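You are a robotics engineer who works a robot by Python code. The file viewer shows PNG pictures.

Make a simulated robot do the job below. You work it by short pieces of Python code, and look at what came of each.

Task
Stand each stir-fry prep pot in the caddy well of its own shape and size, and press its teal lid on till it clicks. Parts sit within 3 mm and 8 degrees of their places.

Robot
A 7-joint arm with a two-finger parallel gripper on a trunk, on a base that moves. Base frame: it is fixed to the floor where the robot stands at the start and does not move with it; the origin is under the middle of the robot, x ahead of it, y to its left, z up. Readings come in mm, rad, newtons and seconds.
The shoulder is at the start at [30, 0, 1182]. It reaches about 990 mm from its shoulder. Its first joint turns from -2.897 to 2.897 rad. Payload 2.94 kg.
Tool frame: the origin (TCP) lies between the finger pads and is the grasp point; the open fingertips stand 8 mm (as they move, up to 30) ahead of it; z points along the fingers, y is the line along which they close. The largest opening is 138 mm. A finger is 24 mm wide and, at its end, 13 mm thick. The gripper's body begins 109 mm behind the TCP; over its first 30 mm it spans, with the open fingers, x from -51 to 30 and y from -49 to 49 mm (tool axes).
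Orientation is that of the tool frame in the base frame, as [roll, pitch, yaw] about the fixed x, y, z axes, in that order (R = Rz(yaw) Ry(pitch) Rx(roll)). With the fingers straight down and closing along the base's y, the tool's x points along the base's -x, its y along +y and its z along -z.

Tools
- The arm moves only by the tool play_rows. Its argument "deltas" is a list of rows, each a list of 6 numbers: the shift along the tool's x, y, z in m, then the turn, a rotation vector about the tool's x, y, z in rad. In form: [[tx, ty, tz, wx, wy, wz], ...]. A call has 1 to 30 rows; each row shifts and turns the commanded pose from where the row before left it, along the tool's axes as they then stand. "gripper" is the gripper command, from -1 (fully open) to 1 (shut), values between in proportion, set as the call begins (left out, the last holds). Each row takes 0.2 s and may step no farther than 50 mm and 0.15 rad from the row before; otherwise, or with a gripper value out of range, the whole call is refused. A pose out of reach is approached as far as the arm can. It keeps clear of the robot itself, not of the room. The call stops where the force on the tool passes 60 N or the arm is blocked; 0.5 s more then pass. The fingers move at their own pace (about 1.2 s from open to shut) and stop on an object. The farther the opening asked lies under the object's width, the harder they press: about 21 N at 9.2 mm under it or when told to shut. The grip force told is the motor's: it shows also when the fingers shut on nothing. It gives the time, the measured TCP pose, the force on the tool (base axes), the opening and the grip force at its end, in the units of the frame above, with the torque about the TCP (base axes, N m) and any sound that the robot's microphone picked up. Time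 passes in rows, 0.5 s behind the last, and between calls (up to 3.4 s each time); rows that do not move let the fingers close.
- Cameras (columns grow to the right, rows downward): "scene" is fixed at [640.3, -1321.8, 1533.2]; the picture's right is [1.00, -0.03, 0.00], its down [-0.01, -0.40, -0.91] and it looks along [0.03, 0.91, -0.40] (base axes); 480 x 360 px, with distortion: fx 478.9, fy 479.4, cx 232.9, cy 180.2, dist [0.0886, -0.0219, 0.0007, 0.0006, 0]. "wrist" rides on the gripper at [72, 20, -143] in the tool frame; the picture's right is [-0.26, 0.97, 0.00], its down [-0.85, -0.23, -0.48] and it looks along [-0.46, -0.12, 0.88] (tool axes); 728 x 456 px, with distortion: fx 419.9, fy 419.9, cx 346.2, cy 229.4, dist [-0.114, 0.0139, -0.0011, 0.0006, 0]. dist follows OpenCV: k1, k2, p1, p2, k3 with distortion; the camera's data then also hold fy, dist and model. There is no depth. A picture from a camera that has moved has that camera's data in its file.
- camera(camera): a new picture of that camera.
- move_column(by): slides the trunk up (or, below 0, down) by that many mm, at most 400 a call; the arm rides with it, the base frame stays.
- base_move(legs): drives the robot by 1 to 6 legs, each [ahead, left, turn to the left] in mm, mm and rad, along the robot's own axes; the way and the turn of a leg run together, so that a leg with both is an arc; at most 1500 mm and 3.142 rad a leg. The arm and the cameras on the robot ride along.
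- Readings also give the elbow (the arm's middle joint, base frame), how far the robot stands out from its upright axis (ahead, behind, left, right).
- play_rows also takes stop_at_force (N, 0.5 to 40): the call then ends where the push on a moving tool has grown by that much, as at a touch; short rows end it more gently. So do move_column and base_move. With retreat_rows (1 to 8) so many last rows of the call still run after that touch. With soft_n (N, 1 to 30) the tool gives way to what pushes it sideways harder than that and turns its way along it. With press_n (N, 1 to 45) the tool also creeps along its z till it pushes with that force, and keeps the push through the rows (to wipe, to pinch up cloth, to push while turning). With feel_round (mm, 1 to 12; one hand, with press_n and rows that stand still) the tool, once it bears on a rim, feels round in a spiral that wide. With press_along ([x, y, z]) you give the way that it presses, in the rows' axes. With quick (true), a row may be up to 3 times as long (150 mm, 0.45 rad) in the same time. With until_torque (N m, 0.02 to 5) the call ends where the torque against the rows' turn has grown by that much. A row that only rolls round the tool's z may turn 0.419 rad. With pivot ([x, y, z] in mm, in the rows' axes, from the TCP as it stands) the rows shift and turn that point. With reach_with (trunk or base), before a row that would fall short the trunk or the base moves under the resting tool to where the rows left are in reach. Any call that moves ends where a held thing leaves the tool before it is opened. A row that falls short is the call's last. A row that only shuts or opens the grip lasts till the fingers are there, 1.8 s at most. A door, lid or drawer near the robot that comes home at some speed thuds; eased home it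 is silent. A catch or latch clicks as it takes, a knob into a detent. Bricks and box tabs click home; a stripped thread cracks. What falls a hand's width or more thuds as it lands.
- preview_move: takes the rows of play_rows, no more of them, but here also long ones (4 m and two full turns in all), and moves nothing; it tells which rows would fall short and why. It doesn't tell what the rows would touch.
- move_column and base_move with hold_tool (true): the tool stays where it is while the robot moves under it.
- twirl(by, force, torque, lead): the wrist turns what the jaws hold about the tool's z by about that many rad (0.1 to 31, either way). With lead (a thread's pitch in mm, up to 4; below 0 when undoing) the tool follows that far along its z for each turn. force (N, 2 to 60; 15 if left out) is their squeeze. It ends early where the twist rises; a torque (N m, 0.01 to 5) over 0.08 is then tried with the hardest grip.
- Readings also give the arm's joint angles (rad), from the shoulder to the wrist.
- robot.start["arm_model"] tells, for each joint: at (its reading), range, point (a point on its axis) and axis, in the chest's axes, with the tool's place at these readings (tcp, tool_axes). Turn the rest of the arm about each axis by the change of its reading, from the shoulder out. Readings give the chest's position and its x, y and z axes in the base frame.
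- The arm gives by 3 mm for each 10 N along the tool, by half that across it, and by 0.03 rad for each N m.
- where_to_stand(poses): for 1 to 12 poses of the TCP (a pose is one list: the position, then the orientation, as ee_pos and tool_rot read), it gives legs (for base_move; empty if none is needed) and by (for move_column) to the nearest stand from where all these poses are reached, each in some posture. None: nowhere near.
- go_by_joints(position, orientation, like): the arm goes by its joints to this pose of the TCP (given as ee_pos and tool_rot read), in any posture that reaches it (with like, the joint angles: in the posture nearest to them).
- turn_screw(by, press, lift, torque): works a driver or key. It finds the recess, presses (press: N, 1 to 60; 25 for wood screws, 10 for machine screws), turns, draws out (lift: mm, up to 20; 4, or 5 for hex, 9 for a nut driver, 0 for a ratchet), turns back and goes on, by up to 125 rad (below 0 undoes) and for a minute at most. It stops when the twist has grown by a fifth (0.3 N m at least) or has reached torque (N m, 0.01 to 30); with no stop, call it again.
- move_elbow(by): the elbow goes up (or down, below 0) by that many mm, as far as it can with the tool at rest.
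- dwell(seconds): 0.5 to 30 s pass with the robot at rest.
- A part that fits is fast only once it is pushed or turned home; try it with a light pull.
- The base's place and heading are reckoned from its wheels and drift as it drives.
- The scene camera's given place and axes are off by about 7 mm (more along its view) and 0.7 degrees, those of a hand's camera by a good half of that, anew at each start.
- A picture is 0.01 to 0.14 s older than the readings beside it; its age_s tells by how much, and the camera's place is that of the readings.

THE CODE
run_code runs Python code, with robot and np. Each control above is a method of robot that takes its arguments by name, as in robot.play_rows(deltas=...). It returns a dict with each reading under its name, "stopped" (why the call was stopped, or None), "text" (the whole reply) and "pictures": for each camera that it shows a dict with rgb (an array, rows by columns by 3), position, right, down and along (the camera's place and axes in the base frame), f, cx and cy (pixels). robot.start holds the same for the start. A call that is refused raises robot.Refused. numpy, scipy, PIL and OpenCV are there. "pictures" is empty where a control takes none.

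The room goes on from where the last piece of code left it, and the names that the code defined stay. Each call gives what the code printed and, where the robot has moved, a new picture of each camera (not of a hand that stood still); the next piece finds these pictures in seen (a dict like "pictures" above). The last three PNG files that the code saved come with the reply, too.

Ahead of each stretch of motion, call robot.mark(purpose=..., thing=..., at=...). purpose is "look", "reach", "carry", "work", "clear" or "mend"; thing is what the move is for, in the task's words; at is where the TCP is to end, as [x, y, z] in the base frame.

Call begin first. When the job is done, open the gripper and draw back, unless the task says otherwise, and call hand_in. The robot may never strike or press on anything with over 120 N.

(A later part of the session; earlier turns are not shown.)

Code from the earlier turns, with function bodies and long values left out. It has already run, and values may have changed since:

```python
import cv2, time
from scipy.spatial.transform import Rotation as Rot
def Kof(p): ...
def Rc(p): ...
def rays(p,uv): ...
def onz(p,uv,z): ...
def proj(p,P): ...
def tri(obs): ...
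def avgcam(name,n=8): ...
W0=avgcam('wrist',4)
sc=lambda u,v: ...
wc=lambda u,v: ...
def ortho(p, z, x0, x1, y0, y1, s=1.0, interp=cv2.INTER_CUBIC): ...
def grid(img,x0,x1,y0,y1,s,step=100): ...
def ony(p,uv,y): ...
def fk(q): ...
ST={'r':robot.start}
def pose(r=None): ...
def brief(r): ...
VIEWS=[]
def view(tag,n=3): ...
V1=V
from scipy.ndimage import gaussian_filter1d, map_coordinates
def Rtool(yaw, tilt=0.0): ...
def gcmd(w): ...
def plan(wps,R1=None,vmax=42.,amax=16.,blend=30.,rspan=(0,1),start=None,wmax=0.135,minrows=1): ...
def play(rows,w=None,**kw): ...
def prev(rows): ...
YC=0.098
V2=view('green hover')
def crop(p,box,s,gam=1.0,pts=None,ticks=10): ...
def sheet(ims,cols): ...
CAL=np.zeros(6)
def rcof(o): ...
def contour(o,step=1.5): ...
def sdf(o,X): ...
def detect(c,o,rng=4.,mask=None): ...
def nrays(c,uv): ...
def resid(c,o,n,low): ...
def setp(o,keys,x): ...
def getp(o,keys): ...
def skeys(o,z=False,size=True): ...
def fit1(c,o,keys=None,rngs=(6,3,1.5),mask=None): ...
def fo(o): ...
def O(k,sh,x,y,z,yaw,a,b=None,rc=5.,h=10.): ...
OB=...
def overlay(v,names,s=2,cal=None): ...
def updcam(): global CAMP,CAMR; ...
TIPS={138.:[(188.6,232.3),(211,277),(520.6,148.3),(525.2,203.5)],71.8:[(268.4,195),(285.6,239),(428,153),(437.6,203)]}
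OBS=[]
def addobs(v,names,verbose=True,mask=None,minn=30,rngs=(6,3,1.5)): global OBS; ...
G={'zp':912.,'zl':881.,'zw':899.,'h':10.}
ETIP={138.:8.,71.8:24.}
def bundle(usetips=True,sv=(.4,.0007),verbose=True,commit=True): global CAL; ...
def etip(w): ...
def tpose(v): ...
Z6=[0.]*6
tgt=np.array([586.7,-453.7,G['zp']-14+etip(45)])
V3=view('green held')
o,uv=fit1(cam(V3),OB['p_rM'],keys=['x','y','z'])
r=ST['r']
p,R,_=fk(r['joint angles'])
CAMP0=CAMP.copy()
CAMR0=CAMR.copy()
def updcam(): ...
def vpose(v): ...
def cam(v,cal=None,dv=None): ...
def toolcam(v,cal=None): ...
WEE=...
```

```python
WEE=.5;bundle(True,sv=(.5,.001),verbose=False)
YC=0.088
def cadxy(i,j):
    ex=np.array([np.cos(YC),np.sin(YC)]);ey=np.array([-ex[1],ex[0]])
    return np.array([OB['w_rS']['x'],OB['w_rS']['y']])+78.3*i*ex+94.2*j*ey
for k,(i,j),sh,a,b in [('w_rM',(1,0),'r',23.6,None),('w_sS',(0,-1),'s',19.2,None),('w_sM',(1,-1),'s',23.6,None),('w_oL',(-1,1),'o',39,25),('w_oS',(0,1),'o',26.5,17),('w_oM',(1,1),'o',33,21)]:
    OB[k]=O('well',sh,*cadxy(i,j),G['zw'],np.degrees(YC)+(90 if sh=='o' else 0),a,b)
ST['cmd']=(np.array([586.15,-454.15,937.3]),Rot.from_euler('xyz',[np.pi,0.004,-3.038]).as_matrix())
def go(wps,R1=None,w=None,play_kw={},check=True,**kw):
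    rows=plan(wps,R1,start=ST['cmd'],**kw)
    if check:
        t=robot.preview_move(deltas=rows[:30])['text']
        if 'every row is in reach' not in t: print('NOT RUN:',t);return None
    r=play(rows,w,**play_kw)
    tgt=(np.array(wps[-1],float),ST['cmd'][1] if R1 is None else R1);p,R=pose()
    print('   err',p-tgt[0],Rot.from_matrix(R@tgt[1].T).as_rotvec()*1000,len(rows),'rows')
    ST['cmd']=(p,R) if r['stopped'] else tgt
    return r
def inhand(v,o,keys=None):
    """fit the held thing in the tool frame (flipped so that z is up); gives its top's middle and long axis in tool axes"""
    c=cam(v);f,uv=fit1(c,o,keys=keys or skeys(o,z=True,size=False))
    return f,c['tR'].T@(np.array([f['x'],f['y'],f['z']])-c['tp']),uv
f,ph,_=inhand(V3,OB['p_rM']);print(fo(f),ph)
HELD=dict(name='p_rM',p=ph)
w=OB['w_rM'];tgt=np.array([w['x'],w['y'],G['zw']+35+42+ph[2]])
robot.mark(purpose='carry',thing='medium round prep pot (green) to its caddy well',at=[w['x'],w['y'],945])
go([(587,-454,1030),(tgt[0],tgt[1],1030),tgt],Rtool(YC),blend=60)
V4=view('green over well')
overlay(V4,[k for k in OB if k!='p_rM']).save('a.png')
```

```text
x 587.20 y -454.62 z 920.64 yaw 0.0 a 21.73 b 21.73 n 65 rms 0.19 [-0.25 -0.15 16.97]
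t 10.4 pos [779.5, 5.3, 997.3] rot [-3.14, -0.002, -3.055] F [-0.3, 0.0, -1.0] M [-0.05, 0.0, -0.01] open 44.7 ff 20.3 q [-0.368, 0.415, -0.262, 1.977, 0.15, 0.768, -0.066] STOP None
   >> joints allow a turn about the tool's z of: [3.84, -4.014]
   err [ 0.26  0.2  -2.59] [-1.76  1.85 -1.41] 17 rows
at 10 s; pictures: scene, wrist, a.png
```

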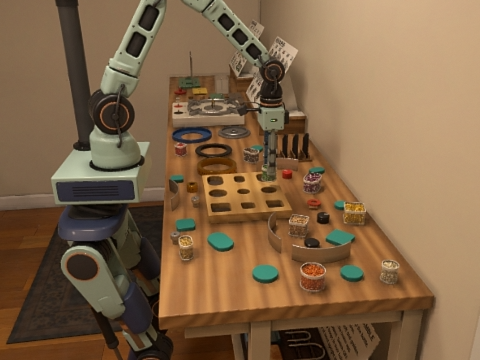

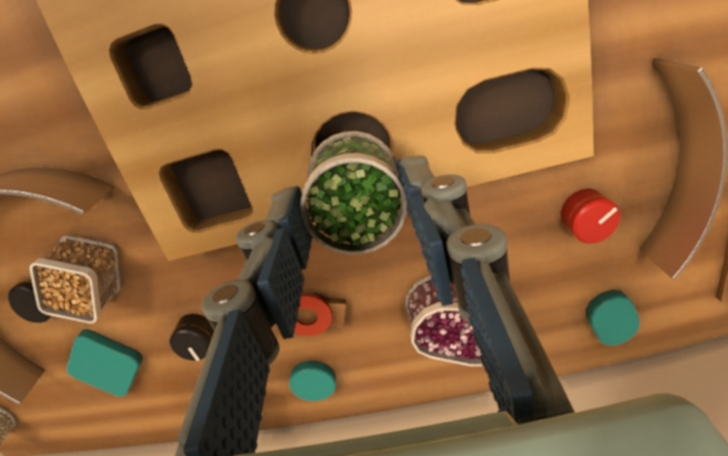

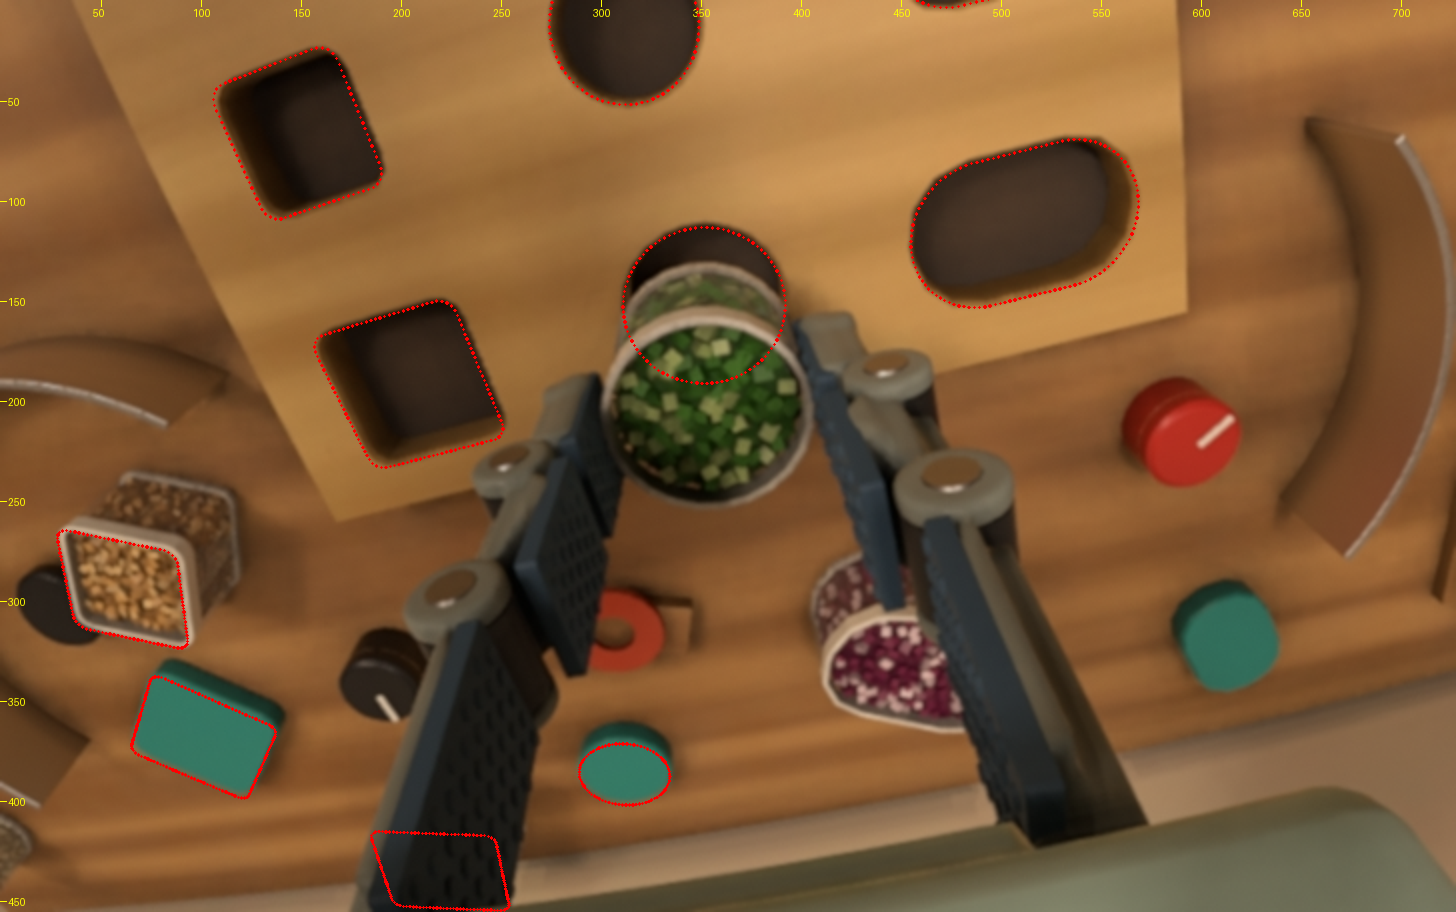

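```python
def handmask(v,extra=None):
    tc=toolcam(v);w=v['open']/2;e=etip(v['open']);m=np.zeros(v['rgb'].shape[:2],np.uint8)
    def hull(X):
        uv=proj(tc,X);cv2.fillConvexPoly(m,cv2.convexHull(np.clip(uv,-2000,2000).round().astype(np.int32)),1)
    for s in (-1,1):
        hull([(x,s*y,z) for x in(-12.5,12.5) for y in(w-.3,w+15) for z in(e+.5,e-25)])
        hull([(x,s*y,z) for x in(-13,15) for y in(w-.3,w+21) for z in(e-18,e-68)])
        a=np.array([(x,s*y,e-60) for x in(-14,15) for y in(w,w+22)]);b=np.array([(x,s*y,-109) for x in(-14,15) for y in(12,38)])
        hull(np.r_[a,a+(b-a)*.75])
    m[392:]=1
    if extra is not None: hull(extra)
    return cv2.dilate(m,np.ones((3,3),np.uint8))>0
def heldpts(v,f,h,grow=1.8):
    c=cam(v);P,N=contour(f);P=P+N*grow
    X=np.r_[np.c_[P,np.full(len(P),f['z'])],np.c_[P,np.full(len(P),f['z']-h)]]
    return (X-c['tp'])@c['tR']
def heldguess(v,name,ph,yaw=0):
    c=cam(v);X=c['tp']+c['tR']@ph
    return dict(OB[name],x=X[0],y=X[1],z=X[2],yaw=yaw)
def detect_dark(c,o,rng,mask):  pass
f,ph,uv=inhand(V4,heldguess(V4,'p_rM',HELD['p']));print(fo(f),ph)
M4=handmask(V4,heldpts(V4,f,42))
OB['l_oM']=O('lid','o',*onz(cam(V4),(613,320),G['zl'])[0],45,33,22)
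OB['p_oL']=O('pot','o',*onz(cam(V4),(455,333),G['zp'])[0],65,37,23)
addobs(V4,['w_sS','w_sM','w_rS','w_oM','w_rM','p_sM','l_sL','l_rS'],mask=M4,minn=20)
for yaw in (0,30,60,120,150): print(fo(fit1(cam(V4),dict(OB['l_oM'],yaw=np.radians(yaw)),rngs=(10,6,3,1.5))[0]))
im=V4['rgb'].copy();im[M4]=im[M4]//2+60
crop(dict(rgb=im),(0,0,728,456),2,pts=[(uv,'red')],ticks=50).save('a.png')
crop(V4,(280,95,430,265),7,.8).save('b.png')
```

```text
x 779.71 y 5.12 z 979.49 yaw 0.0 a 21.73 b 21.73 n 40 rms 0.24 [-0.47 -0.22 17.51]
green over well w_sS x 708.89 y -94.87 z 905.91 yaw 5.6 a 19.16 b 19.16 n 90 rms 0.72 REJ
green over well w_sM x 786.21 y -88.62 z 905.91 yaw 4.8 a 23.18 b 23.18 n 84 rms 0.19 
green over well w_rS x 700.34 y -1.56 z 905.91 yaw 0.0 a 19.42 b 19.42 n 45 rms 0.40 
green over well w_oM x 769.58 y 97.90 z 905.91 yaw 95.1 a 32.15 b 20.55 n 112 rms 0.37 
green over well w_rM x 778.37 y 5.38 z 905.91 yaw 5.0 a 23.76 b 23.76 n 44 rms 0.27 
green over well p_sM x 835.03 y -209.24 z 920.29 yaw -22.4 a 21.69 b 21.69 n 108 rms 0.18 
green over well l_sL x 936.05 y -250.40 z 888.27 yaw 48.9 a 29.05 b 29.05 n 125 rms 0.16 
green over well l_rS x 983.84 y -66.64 z 888.27 yaw 0.0 a 20.22 b 20.22 n 27 rms 0.21 
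x 962.51 y 194.24 z 888.27 yaw 25.3 a 27.49 b 17.89 n 96 rms 0.29
x 962.51 y 194.24 z 888.27 yaw 25.3 a 27.49 b 17.89 n 96 rms 0.29
x 962.51 y 194.24 z 888.27 yaw 25.3 a 27.49 b 17.89 n 96 rms 0.29
x 963.08 y 193.46 z 888.27 yaw 115.1 a 20.89 b 29.76 n 63 rms 0.83
x 963.05 y 193.30 z 888.27 yaw 115.8 a 21.05 b 29.76 n 65 rms 0.92
at 10 s; pictures: a.png, b.png
```

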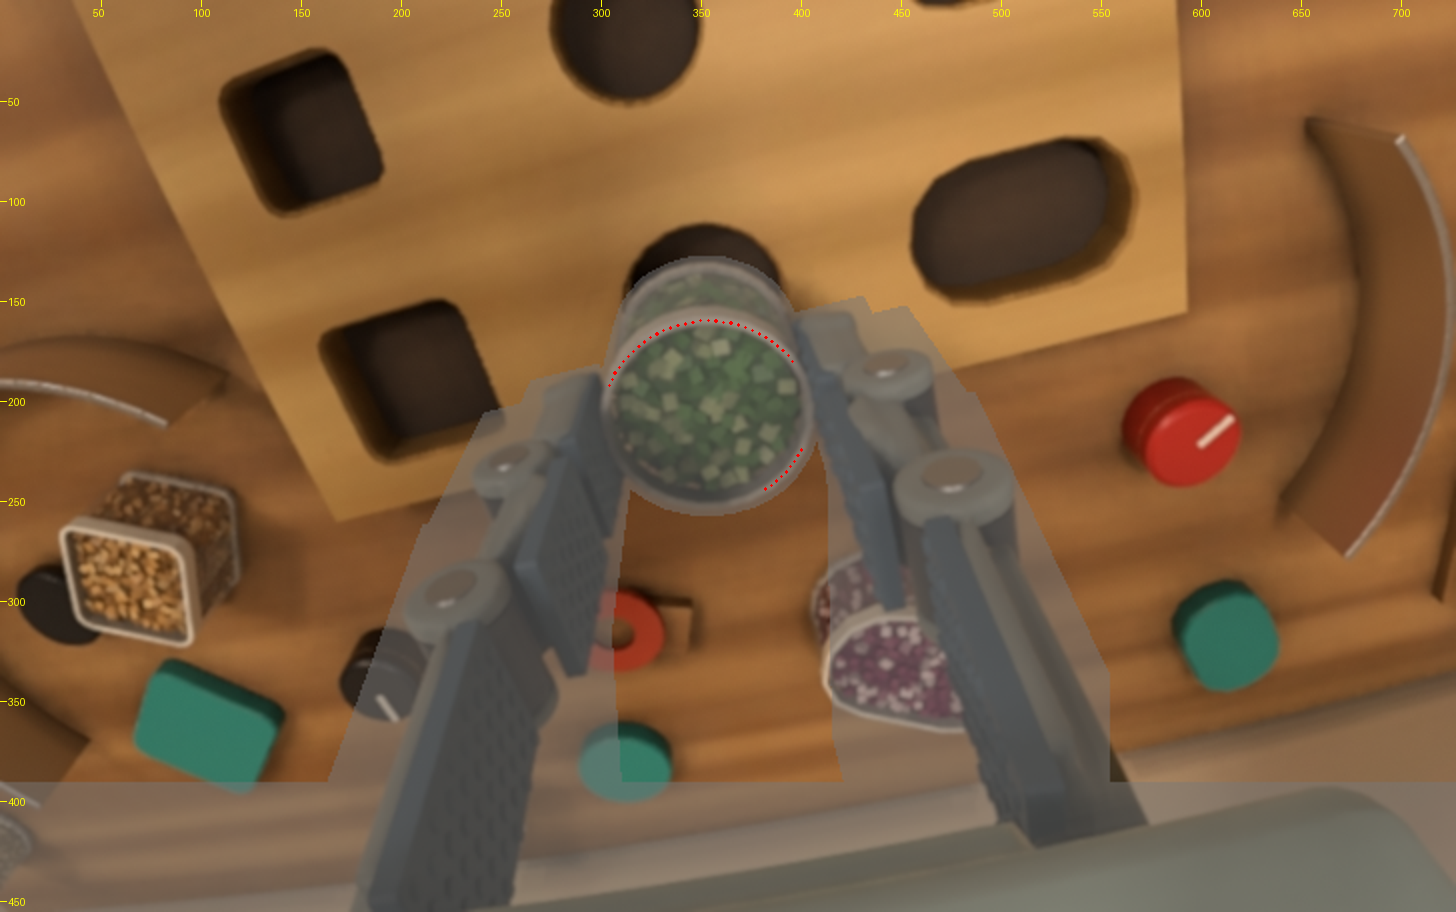

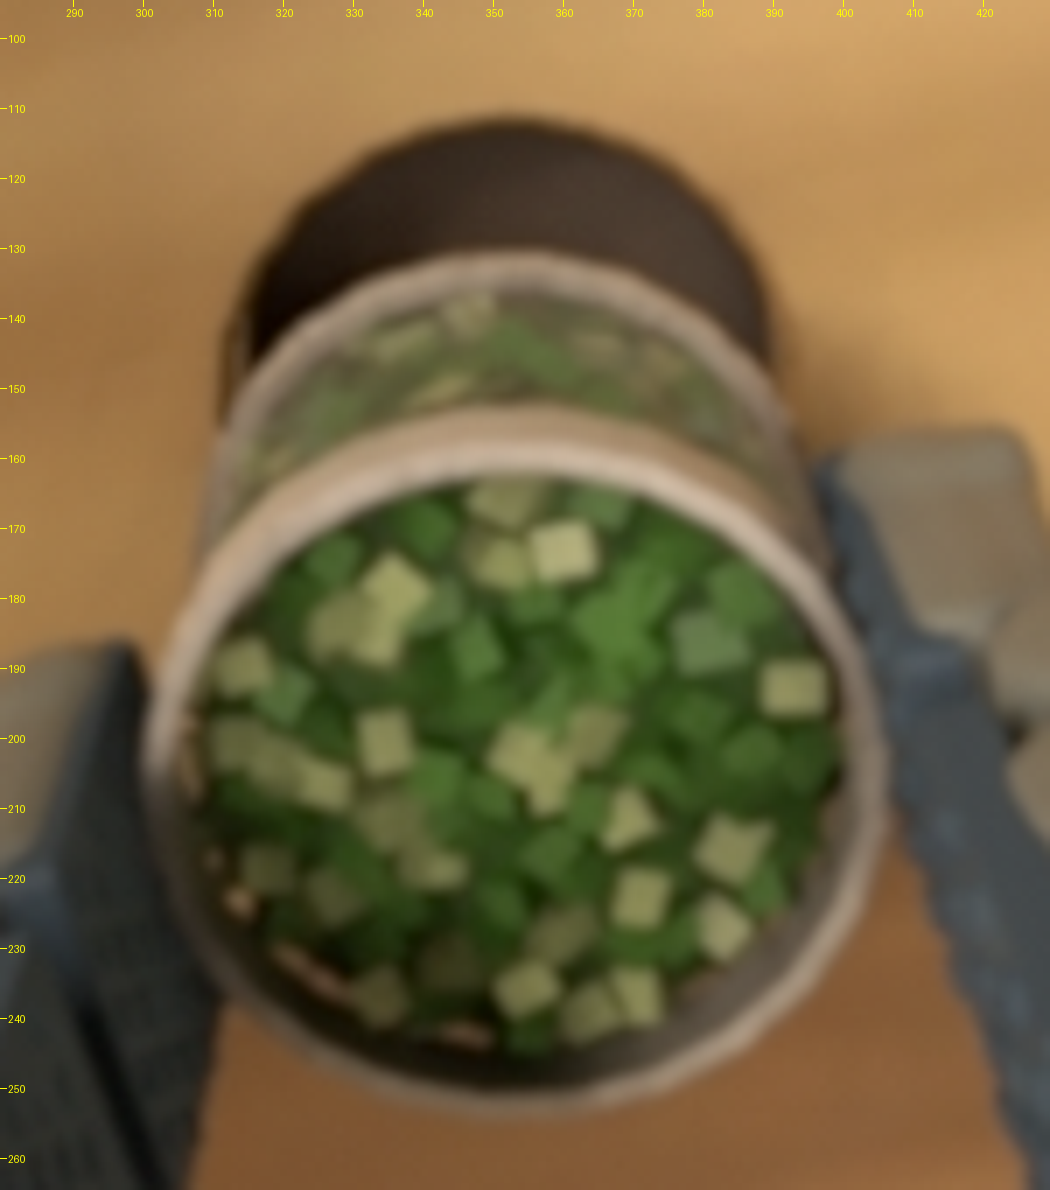

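```python
import inspect
def detect(c,o,rng=4.,mask=None):
    P,N=contour(o);img=c['rgb'].astype(float);H,W=img.shape[:2];C=c['position']
    dz=np.zeros(len(P));ok=np.ones(len(P),bool)
    toc=C[:2]-P;fac=(N*toc).sum(1)/(C[2]-o['z'])
    if o['k']=='lid': dz=np.where(fac>0,o['h'],0.)
    if o['k']=='foot': ok&=fac>0.12
    dist=np.linalg.norm(C-[o['x'],o['y'],o['z']]);px=dist/c['f']
    ds=px/4;m=3.5*px;t=np.arange(-rng-m,rng+m,ds)
    Q=P[:,None]+N[:,None]*t[None,:,None];Z=np.repeat((o['z']-dz)[:,None],len(t),1)
    X=np.c_[Q.reshape(-1,2),Z.ravel()]
    if (((X-C)@Rc(c))[:,2]<0.55*dist).any(): return np.zeros((0,2)),np.zeros(0)
    uv=proj(c,X).reshape(len(P),len(t),2)
    ok&=(uv[...,0].min(1)>1)&(uv[...,0].max(1)<W-2)&(uv[...,1].min(1)>1)&(uv[...,1].max(1)<H-2)
    pr=np.stack([map_coordinates(img[...,k],[uv[...,1],uv[...,0]],order=1,mode='nearest') for k in range(3)],-1)
    if o['k'] in('pot','foot'):
        sg=max(3.,0.6/ds);sc_=-gaussian_filter1d(pr[...,2],sg,axis=1,order=2)*sg**2
    elif o['k']=='lid': sc_=-gaussian_filter1d(pr[...,1]-pr[...,0],3,axis=1,order=1)*4
    else: sc_=gaussian_filter1d(pr[...,0]+pr[...,1],3,axis=1,order=1)*4
    k=14;out=[];dd=[]
    for i in np.where(ok)[0]:
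        j=k+np.argmax(sc_[i,k:-k])
        if j<=k or j>=len(t)-k-1: continue
        a,b,e=sc_[i,j-1:j+2];jj=j+.5*(a-e)/(a-2*b+e);ins=pr[i,j-12];ou=pr[i,j+12];mid=pr[i,j]
        if o['k'] in('pot','foot'): g=b>3 and mid[2]>42 and mid[0]>1.1*mid[2] and mid[2]>.5*mid[0] and mid[0]>mid[1]
        elif o['k']=='lid': g=b>6 and ins[1]-ins[0]>8 and ou[0]-ou[2]>18
        else: g=b>10 and ou[0]>105 and ou[0]-ou[2]>55 and ins[0]<ou[0]*.8 and ins[0]>ins[2]+3
        u=[np.interp(jj,np.arange(len(t)),uv[i,:,0]),np.interp(jj,np.arange(len(t)),uv[i,:,1])]
        if g and (mask is None or not mask[int(u[1]),int(u[0])]): out.append(u);dd.append(dz[i]>0)
    return np.array(out).reshape(-1,2),np.array(dd,float)
def handmask(v,extra=None):
    tc=toolcam(v);w=v['open']/2;e=etip(v['open']);m=np.zeros(v['rgb'].shape[:2],np.uint8)
    def hull(X):
        uv=proj(tc,X);cv2.fillConvexPoly(m,cv2.convexHull(np.clip(uv,-2000,2000).round().astype(np.int32)),1)
    for s in (-1,1):
        hull([(x,s*y,z) for x in(-12.5,12.5) for y in(w-.3,w+13) for z in(e+.5,e-25)])
        hull([(x,s*y,z) for x in(-12.5,13) for y in(w-.3,w+20) for z in(e-20,e-62)])
        a=np.array([(x,s*y,e-60) for x in(-12,14) for y in(w+3,w+22)]);b=np.array([(x,s*y,-109) for x in(-12,14) for y in(18,38)])
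        hull(np.r_[a,a+(b-a)*.75])
    cv2.fillPoly(m,[np.array([(230,456),(505,408),(515,420),(670,390),(728,425),(728,456)])],1)
    if extra is not None: hull(extra)
    return cv2.dilate(m,np.ones((3,3),np.uint8))>0
OB['l_oS']=O('lid','o',962.5,194.2,G['zl'],25.3,27.5,17.9);del OB['l_oM']
M4=handmask(V4,heldpts(V4,f,42,1.0))
addobs(V4,['w_sS','w_sM','w_rS','w_oM','w_rM','p_sM','l_sL','l_rS','l_oS'],mask=M4,minn=20)
addobs(V1,['w_oL','w_oS','w_oM'],mask=handmask(V1))
addobs(W0,['w_sS'],mask=handmask(W0))
bundle(sv=(.5,.001))
for k in OB:
    if k[0]=='w': print(k,fo(OB[k]))
f,ph,uv=inhand(V4,heldguess(V4,'p_rM',HELD['p']));print('pot',fo(f),ph)
print('well',fo(fit1(cam(V4),OB['w_rM'],keys=['x','y'],mask=M4)[0]))
for v in (V2,V3,V4):
    t=fit1(cam(v),OB['p_rM'] if v is not V4 else f,keys=['x','y'] if v is not V4 else ['x','y','z'])[0]
    ft,uv2=fit1(cam(v),dict(t,k='foot',z=t['z']-41),keys=['x','y'],rngs=(2.5,1.5));print(v['tag'],'foot-top',ft['x']-t['x'],ft['y']-t['y'],ft['n'],ft['rms'])
crop(V4,(280,95,430,265),7,.8,pts=[(uv,'red'),(uv2,'blue')]).save('b.png')
```

```text
green over well w_sS x 708.88 y -94.89 z 905.91 yaw 5.6 a 19.15 b 19.15 n 92 rms 0.71 REJ
green over well w_sM x 786.79 y -87.63 z 905.91 yaw 4.9 a 23.93 b 23.93 n 110 rms 0.66 REJ
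green over well w_rS x 700.34 y -1.56 z 905.91 yaw 0.0 a 19.42 b 19.42 n 45 rms 0.40 
green over well w_oM x 769.58 y 97.90 z 905.91 yaw 95.1 a 32.15 b 20.55 n 112 rms 0.37 
green over well w_rM x 778.23 y 5.37 z 905.91 yaw 5.0 a 23.64 b 23.64 n 46 rms 0.31 
green over well p_sM x 835.03 y -209.24 z 920.29 yaw -22.4 a 21.69 b 21.69 n 108 rms 0.18 
green over well l_sL x 936.05 y -250.41 z 888.27 yaw 48.9 a 29.05 b 29.05 n 138 rms 0.18 
green over well l_rS x 983.80 y -66.44 z 888.27 yaw 0.0 a 20.08 b 20.08 n 66 rms 0.12 
green over well l_oS x 962.51 y 194.24 z 888.27 yaw 25.3 a 27.49 b 17.89 n 96 rms 0.29 
stand1 w_oL x 615.72 y 82.72 z 905.91 yaw 96.0 a 37.10 b 24.91 n 73 rms 0.33 
stand1 w_oS x 693.39 y 92.56 z 905.91 yaw 95.4 a 27.18 b 17.11 n 59 rms 0.21 
stand1 w_oM x 771.29 y 99.00 z 905.91 yaw 95.2 a 32.94 b 21.15 n 76 rms 0.16 
start w_sS x 705.77 y -94.83 z 905.91 yaw 5.3 a 18.47 b 18.47 n 65 rms 0.26 
cost 430.88168666784895 CAL [ 0.15 -1.29 -2.02] [2.09 2.44 1.92] sd [0.3  0.25 0.8 ] [0.89 1.05 1.21]
{'zp': np.float64(919.74), 'zl': np.float64(888.07), 'zw': np.float64(905.76), 'h': np.float64(10.21)} [0.89 0.93 0.94 0.17] tips {138.0: np.float64(8.1), 71.8: np.float64(27.0)}
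   stand1 [-0.2   0.48 -0.38] [-0.49  1.18  0.69]
   green hover [ 0.17 -0.63  0.49] [ 0.31 -0.42 -0.56]
   start [ 2.45  0.68 -0.14] [ 0.1  -0.4  -4.93]
   green held [-0.09  0.21 -0.66] [0.12 0.46 0.38]
   green over well [ 0.05 -0.11  0.72] [ 0.14 -0.44 -0.13]
w_sL x 631.35 y -102.43 z 905.76 yaw 4.9 a 28.06 b 28.06 n 144 rms 0.32
w_rL x 622.95 y -8.91 z 905.76 yaw 0.0 a 27.95 b 27.95 n 116 rms 0.24
w_rS x 700.70 y -1.72 z 905.76 yaw 0.0 a 19.20 b 19.20 n 80 rms 0.15
w_rM x 778.44 y 5.26 z 905.76 yaw 5.0 a 23.59 b 23.59 n 0 rms 0.00
w_sS x 709.01 y -95.98 z 905.76 yaw 5.1 a 18.52 b 18.52 n 0 rms 0.00
w_sM x 786.68 y -89.23 z 905.76 yaw 4.9 a 23.26 b 23.26 n 0 rms 0.00
w_oL x 4100.07 y 7291.23 z 905.76 yaw -8215.7 a 2934.49 b -5329.96 n 0 rms 0.00
w_oS x 645.44 y 326.52 z 905.76 yaw 101.1 a 265.90 b 17.01 n 0 rms 0.00
w_oM x 769.87 y 98.03 z 905.76 yaw 95.1 a 32.21 b 20.73 n 0 rms 0.00
pot x 779.67 y 5.03 z 979.49 yaw 0.0 a 21.77 b 21.77 n 74 rms 0.23 [-0.43 -0.31 17.5 ]
well x 778.21 y 5.34 z 905.76 yaw 5.0 a 23.59 b 23.59 n 46 rms 0.30
green hover foot-top 0.577040710897677 -0.30442903159371326 23 0.16759426772713557
green held foot-top 0.6094546929425633 -0.3288663152201252 26 0.22829088315767843
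green over well foot-top -0.21116269434219248 -0.35476318915132765 26 0.21535010098703777
at 10 s; pictures: b.png
```

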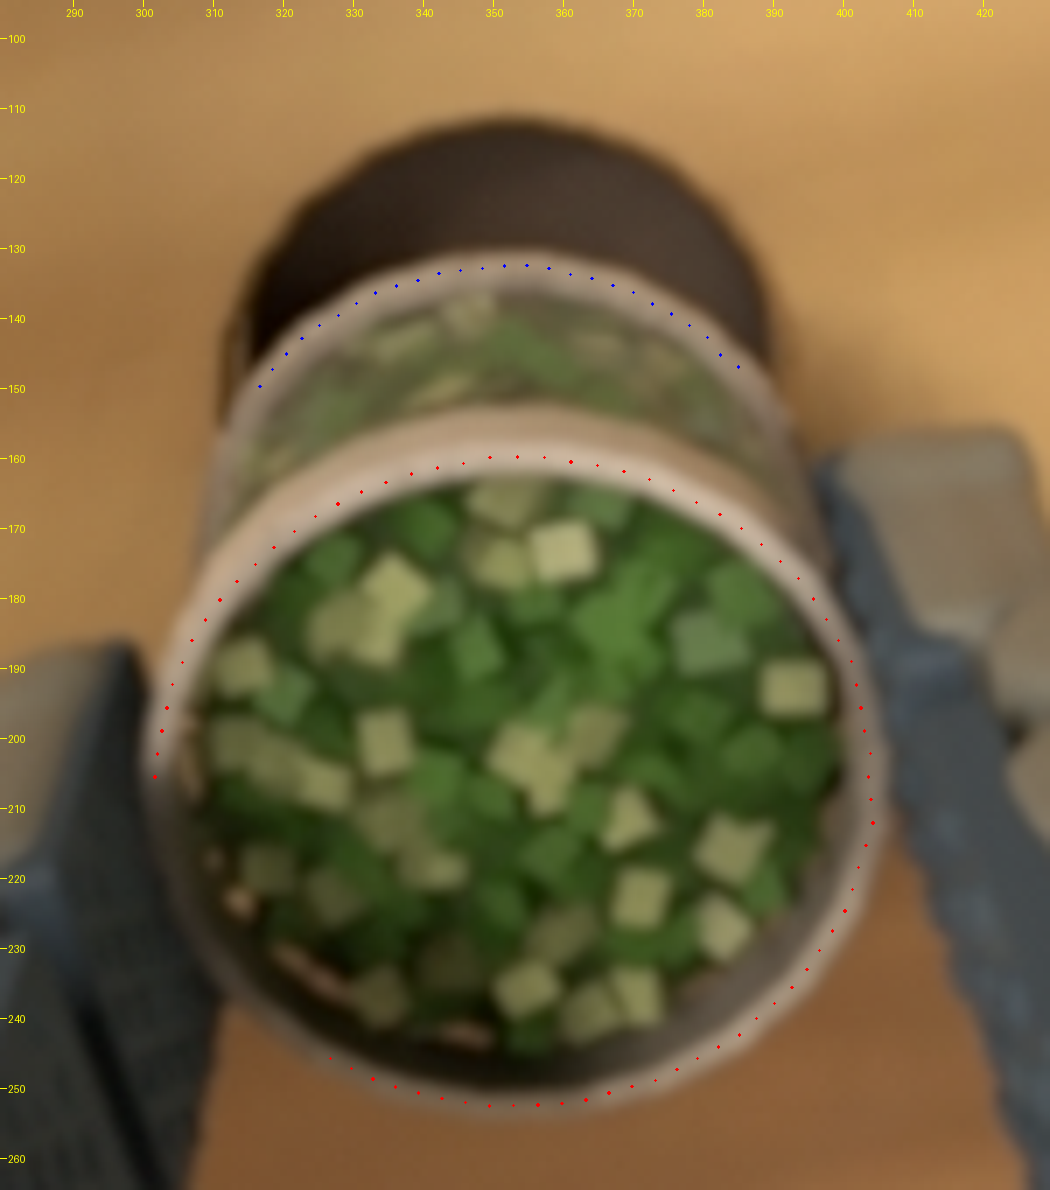

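```python
OBS=[x for x in OBS if x[1] not in('w_oL','w_oS')]
OB['w_oL']=O('well','o',614.8,84.6,G['zw'],95.05,38.5,24.7);OB['w_oS']=O('well','o',692.4,91.6,G['zw'],95.05,26.8,16.9)
tgt=ST['cmd'][0]+[-0.9,0.3,-26.5]
go([tgt],vmax=16,amax=8)
V5=view('green at mouth')
f,ph,uv=inhand(V5,heldguess(V5,'p_rM',HELD['p']));print('pot',fo(f),ph)
M5=handmask(V5,heldpts(V5,f,42,1.0))
for k in ('w_sM','w_oM','w_sS','w_rM'):
    o=fit1(cam(V5),OB[k],keys=['x','y'],mask=M5,rngs=(2.5,1.5))[0];print(k,fo(o),o['x']-OB[k]['x'],o['y']-OB[k]['y'])
ft,uv2=fit1(cam(V5),dict(f,k='foot',z=f['z']-41),keys=['x','y'],rngs=(2.5,1.5));print('foot-top',ft['x']-f['x'],ft['y']-f['y'],ft['n'],ft['rms'])
sheet([crop(V5,(280,95,430,265),6,.8),crop(V5,(110,110,260,280),6,.8)],2).save('b.png')
```

```text
t 11.6 pos [778.9, 4.4, 971.5] rot [-3.139, -0.002, -3.055] F [-0.2, -0.9, -0.4] M [-0.02, 0.02, 0.0] open 44.7 ff 21.0 q [-0.379, 0.468, -0.274, 1.993, 0.187, 0.707, -0.096] STOP None
   >> joints allow a turn about the tool's z of: [3.84, -4.014]
   err [ 0.56 -1.   -1.89] [-2.76  1.77 -1.4 ] 4 rows
pot x 779.53 y 4.37 z 953.87 yaw 0.0 a 21.77 b 21.77 n 74 rms 0.25 [-0.4  -0.3  17.42]
w_sM x 787.08 y -89.97 z 905.76 yaw 4.9 a 23.26 b 23.26 n 86 rms 0.21 0.4076494174631762 -0.7397629172135254
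w_oM x 770.02 y 97.08 z 905.76 yaw 95.1 a 32.21 b 20.73 n 108 rms 0.55 0.15248425162997137 -0.9542411552217374
w_sS x 709.60 y -94.72 z 905.76 yaw 5.1 a 18.52 b 18.52 n 70 rms 1.02 0.5891813927481735 1.2646141654389282
w_rM x 778.67 y 4.75 z 905.76 yaw 5.0 a 23.59 b 23.59 n 40 rms 0.33 0.23074465751460593 -0.5140157494482187
foot-top 0.01646848665222933 -0.45094722993886016 26 0.2783842958184888
at 12 s; pictures: scene, wrist, b.png
```

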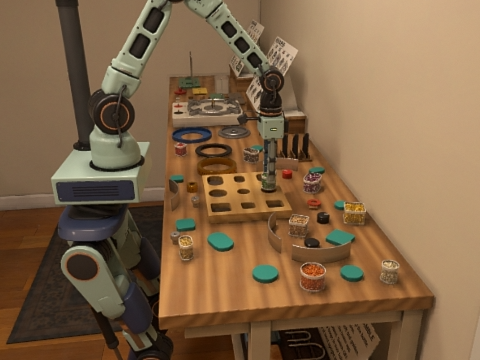

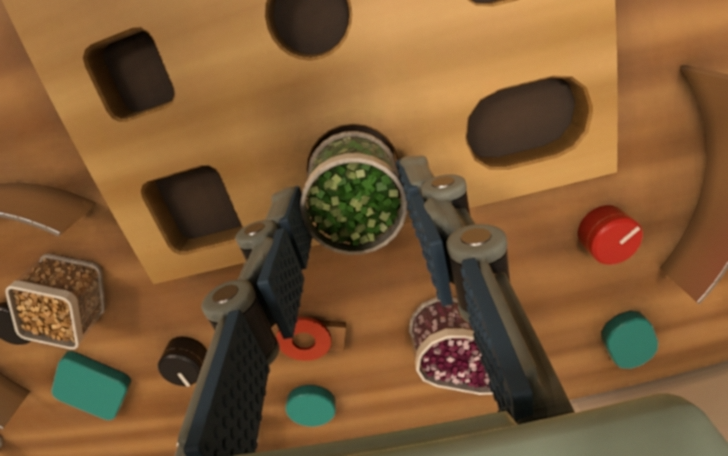

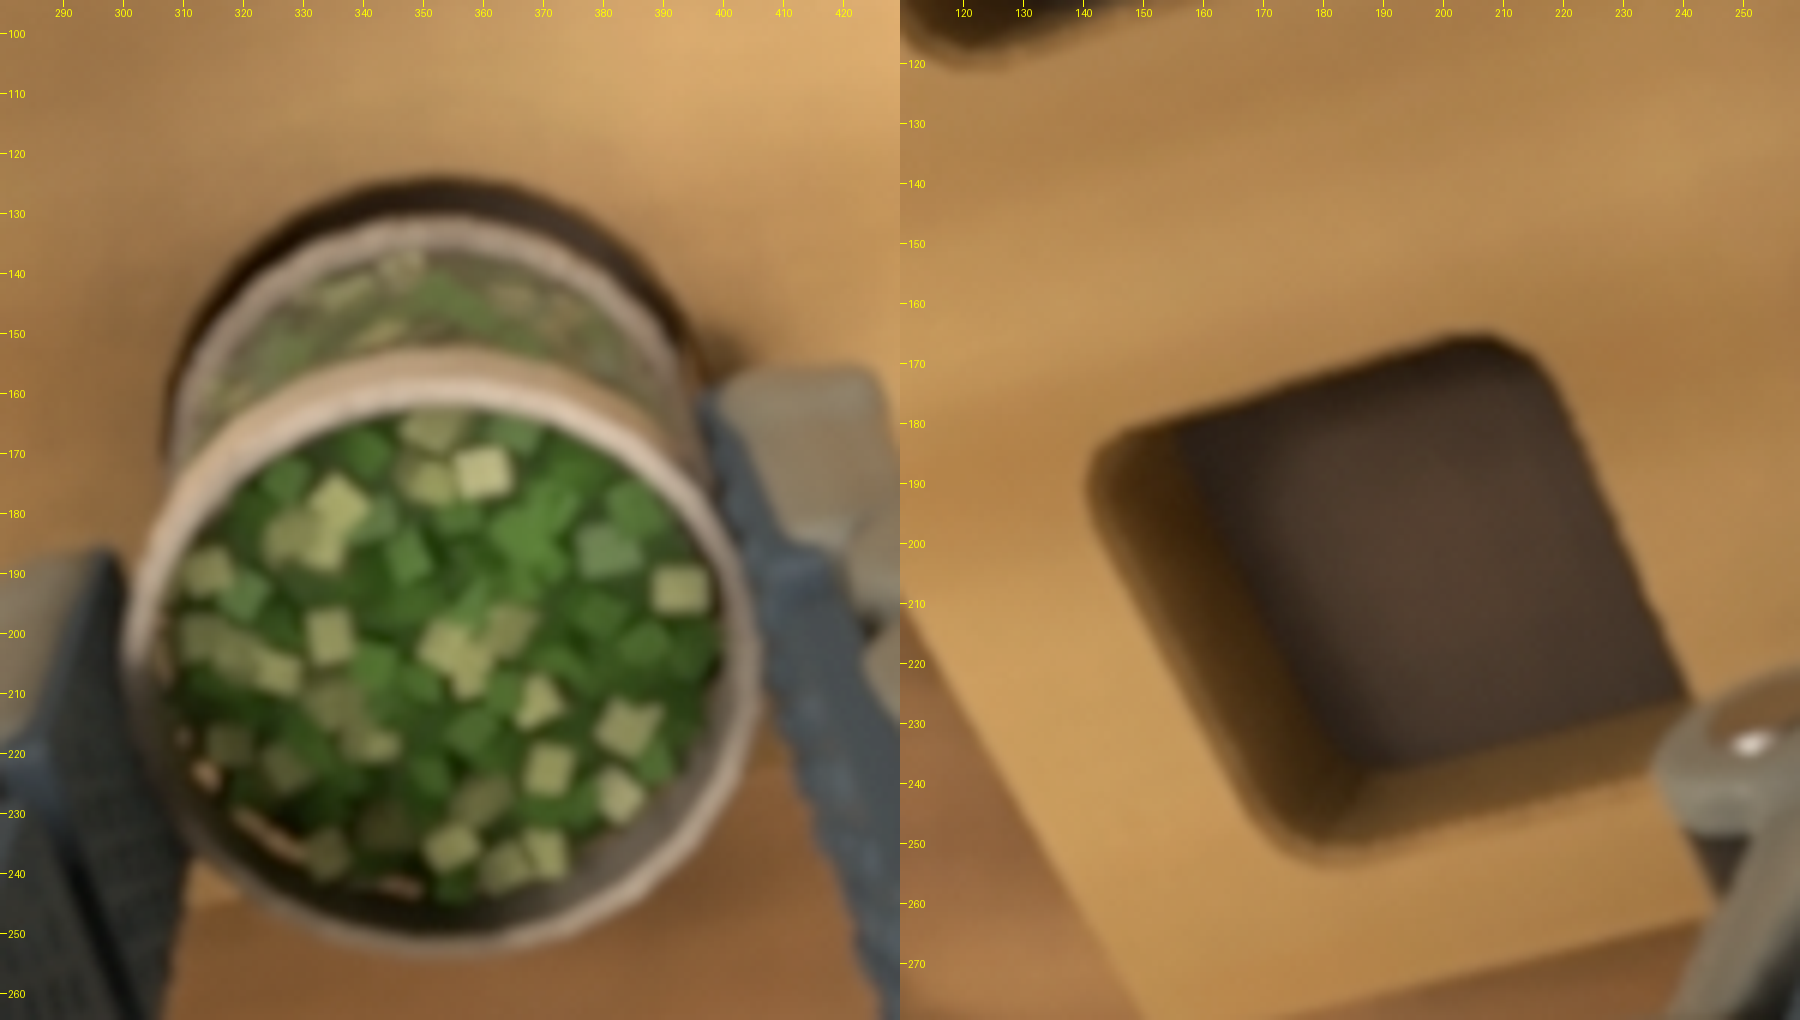

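```python
def lower(d,dxy=(0,0),F=5.,step=4.,R1=None):
    p,R=ST['cmd'];n=int(np.ceil(d/step));rows=[]
    for i in range(n):
        t=np.array([dxy[0] if i==0 else 0,dxy[1] if i==0 else 0,-d/n])
        rv=np.zeros(3)
        if i==0 and R1 is not None: rv=Rot.from_matrix(R.T@R1).as_rotvec()
        rows.append([float(x) for x in (*(R.T@t/1000),*rv)])
        if i==0 and R1 is not None: R=R1
    r=play(rows,stop_at_force=F)
    ST['cmd']=(pose()[0],R) if r['stopped'] else (p+[dxy[0],dxy[1],-d],R)
    return r
r=lower(31,(-.3,.3))
print('pot top',pose()[0][2]-17.4)
```

```text
t 13.7 pos [777.9, 4.3, 947.2] rot [-3.14, 0.0, -3.055] F [0.2, 0.4, 0.3] M [0.02, -0.01, -0.03] open 44.7 ff 21.0 q [-0.363, 0.517, -0.253, 2.005, 0.208, 0.644, -0.112] STOP stopped in row 8: the force on the tool changed by as much as was asked; the commanded pose now lies on the row's line, as far along as the tool got
   >> joints allow a turn about the tool's z of: [3.84, -4.014]
   >> stopped in row 8: the force on the tool changed by as much as was asked; the commanded pose now lies on the row's line, as far along as the tool got
pot top 929.8000000000001
at 14 s; pictures: scene, wrist
```

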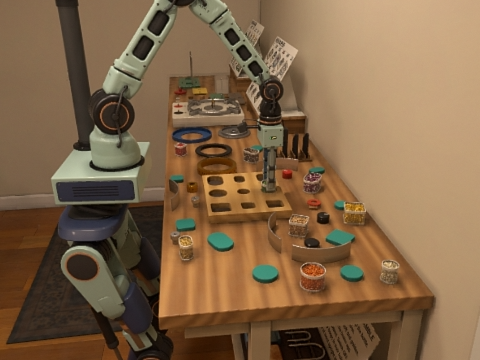

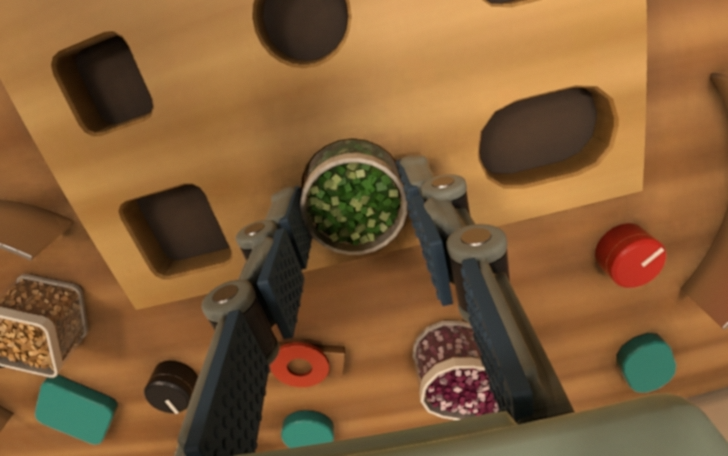

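```python
V6=view('green seated')
f,ph,uv=inhand(V6,heldguess(V6,'p_rM',HELD['p']));print('pot',fo(f),ph)
for v in (V4,V5,V6):
    for yaw in (40,65,90):
        o,uv=fit1(cam(v),dict(OB['p_oL'],yaw=np.radians(yaw),a=36.5,b=22.9),keys=['x','y','yaw'],mask=handmask(v),rngs=(10,6,3,1.5));print(v['tag'],fo(o))
c=cam(V6)
a=grid(ortho(cam(V4),G['zp'],860,1000,0,140,5),860,1000,0,140,5,20)
b=grid(ortho(cam(V6),G['zp'],860,1000,0,140,5),860,1000,0,140,5,20)
sheet([a,b],2).save('a.png')
```

```text
pot x 778.25 y 4.84 z 930.48 yaw 0.0 a 21.77 b 21.77 n 74 rms 0.23 [-0.27 -0.26 17.05]
green over well x 920.79 y 59.56 z 920.29 yaw 63.1 a 36.50 b 22.90 n 43 rms 0.36
green over well x 920.79 y 59.56 z 920.29 yaw 63.1 a 36.50 b 22.90 n 43 rms 0.36
green over well x 920.80 y 59.55 z 920.29 yaw 63.0 a 36.50 b 22.90 n 43 rms 0.35
green at mouth x 921.84 y 58.87 z 920.29 yaw 63.5 a 36.50 b 22.90 n 40 rms 0.45
green at mouth x 921.83 y 58.87 z 920.29 yaw 63.5 a 36.50 b 22.90 n 40 rms 0.46
green at mouth x 921.83 y 58.87 z 920.29 yaw 63.5 a 36.50 b 22.90 n 40 rms 0.46
green seated x 924.38 y 57.56 z 920.29 yaw 53.9 a 36.50 b 22.90 n 35 rms 0.61
green seated x 924.47 y 57.50 z 920.29 yaw 53.4 a 36.50 b 22.90 n 35 rms 0.54
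green seated x 918.87 y 59.95 z 920.29 yaw 79.7 a 36.50 b 22.90 n 35 rms 0.48
at 14 s; pictures: a.png
```

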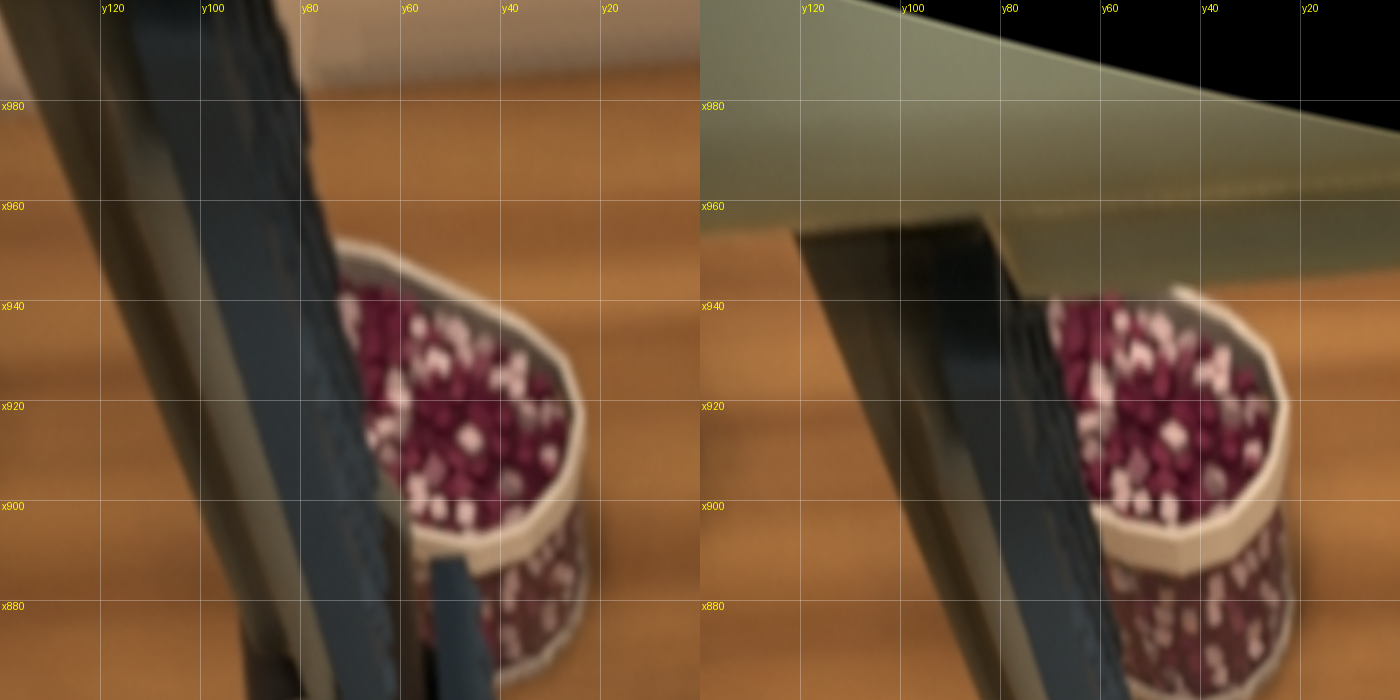

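```python
PLACED={'rM':dict(OB['p_rM'],x=f['x'],y=f['y'],z=f['z'])}
OB['p_oL'].update(x=922.,y=59.,yaw=np.radians(63),a=36.5,b=22.9,z=G['zp'])
def leave(wps,R1,w,what,nxt,up=45,**kw):
    """open, rise, and flow on to the next thing"""
    p,R=ST['cmd'];wps=[p+[0,0,up]]+[np.array(x,float) for x in wps]
    L=sum(np.linalg.norm(b-a) for a,b in zip([p]+wps[:-1],wps))
    kw.setdefault('rspan',(min(.6*up/L,.5),1))
    rows=plan(wps,R1,start=ST['cmd'],**kw)
    t=robot.preview_move(deltas=rows[:30])['text']
    if 'every row is in reach' not in t: print('NOT RUN:',t);return None
    robot.mark(purpose='clear',thing=what,at=[float(x) for x in p])
    r=robot.play_rows(deltas=[Z6],gripper=gcmd(w));ST['r']=r
    print('opened',r['opening'],r['ee_pos'],r['contact_force'],[l for l in r['text'].split('\n') if 'sound' in l or 'heard' in l])
    robot.mark(purpose='reach',thing=nxt,at=[float(x) for x in wps[-1]])
    return go(wps,R1,check=False,**kw)
o=OB['p_oL']
leave([(o['x'],o['y'],992),(o['x'],o['y'],972)],Rtool(o['yaw']),70,'medium round prep pot (green)','large oval prep pot (purple)',blend=30)
V7=view('purple hover')
addobs(V7,['p_oL','l_oS'],mask=handmask(V7))
overlay(V7,[k for k in OB if k!='p_rM']).save('a.png')
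```

```text
opened 69.9 [777.7, 6.0, 947.2] [-0.6, -0.3, -0.7] []
t 17.2 pos [921.4, 60.3, 972.1] rot [3.134, 0.0, -2.039] F [0.4, -0.3, 0.1] M [-0.01, 0.01, 0.03] open 69.9 ff 0.2 q [-0.209, 0.792, -0.007, 1.37, 0.01, 0.984, -0.906] STOP None
   >> joints allow a turn about the tool's z of: [4.538, -2.618]
   err [-0.6  1.3  0.1] [3.44 6.77 3.04] 11 rows
purple hover p_oL x 921.87 y 61.02 z 919.74 yaw 63.3 a 37.30 b 23.16 n 132 rms 0.41 
purple hover l_oS x 963.15 y 195.82 z 888.07 yaw 25.1 a 27.53 b 18.20 n 85 rms 0.28
at 17 s; pictures: scene, wrist, a.png
```

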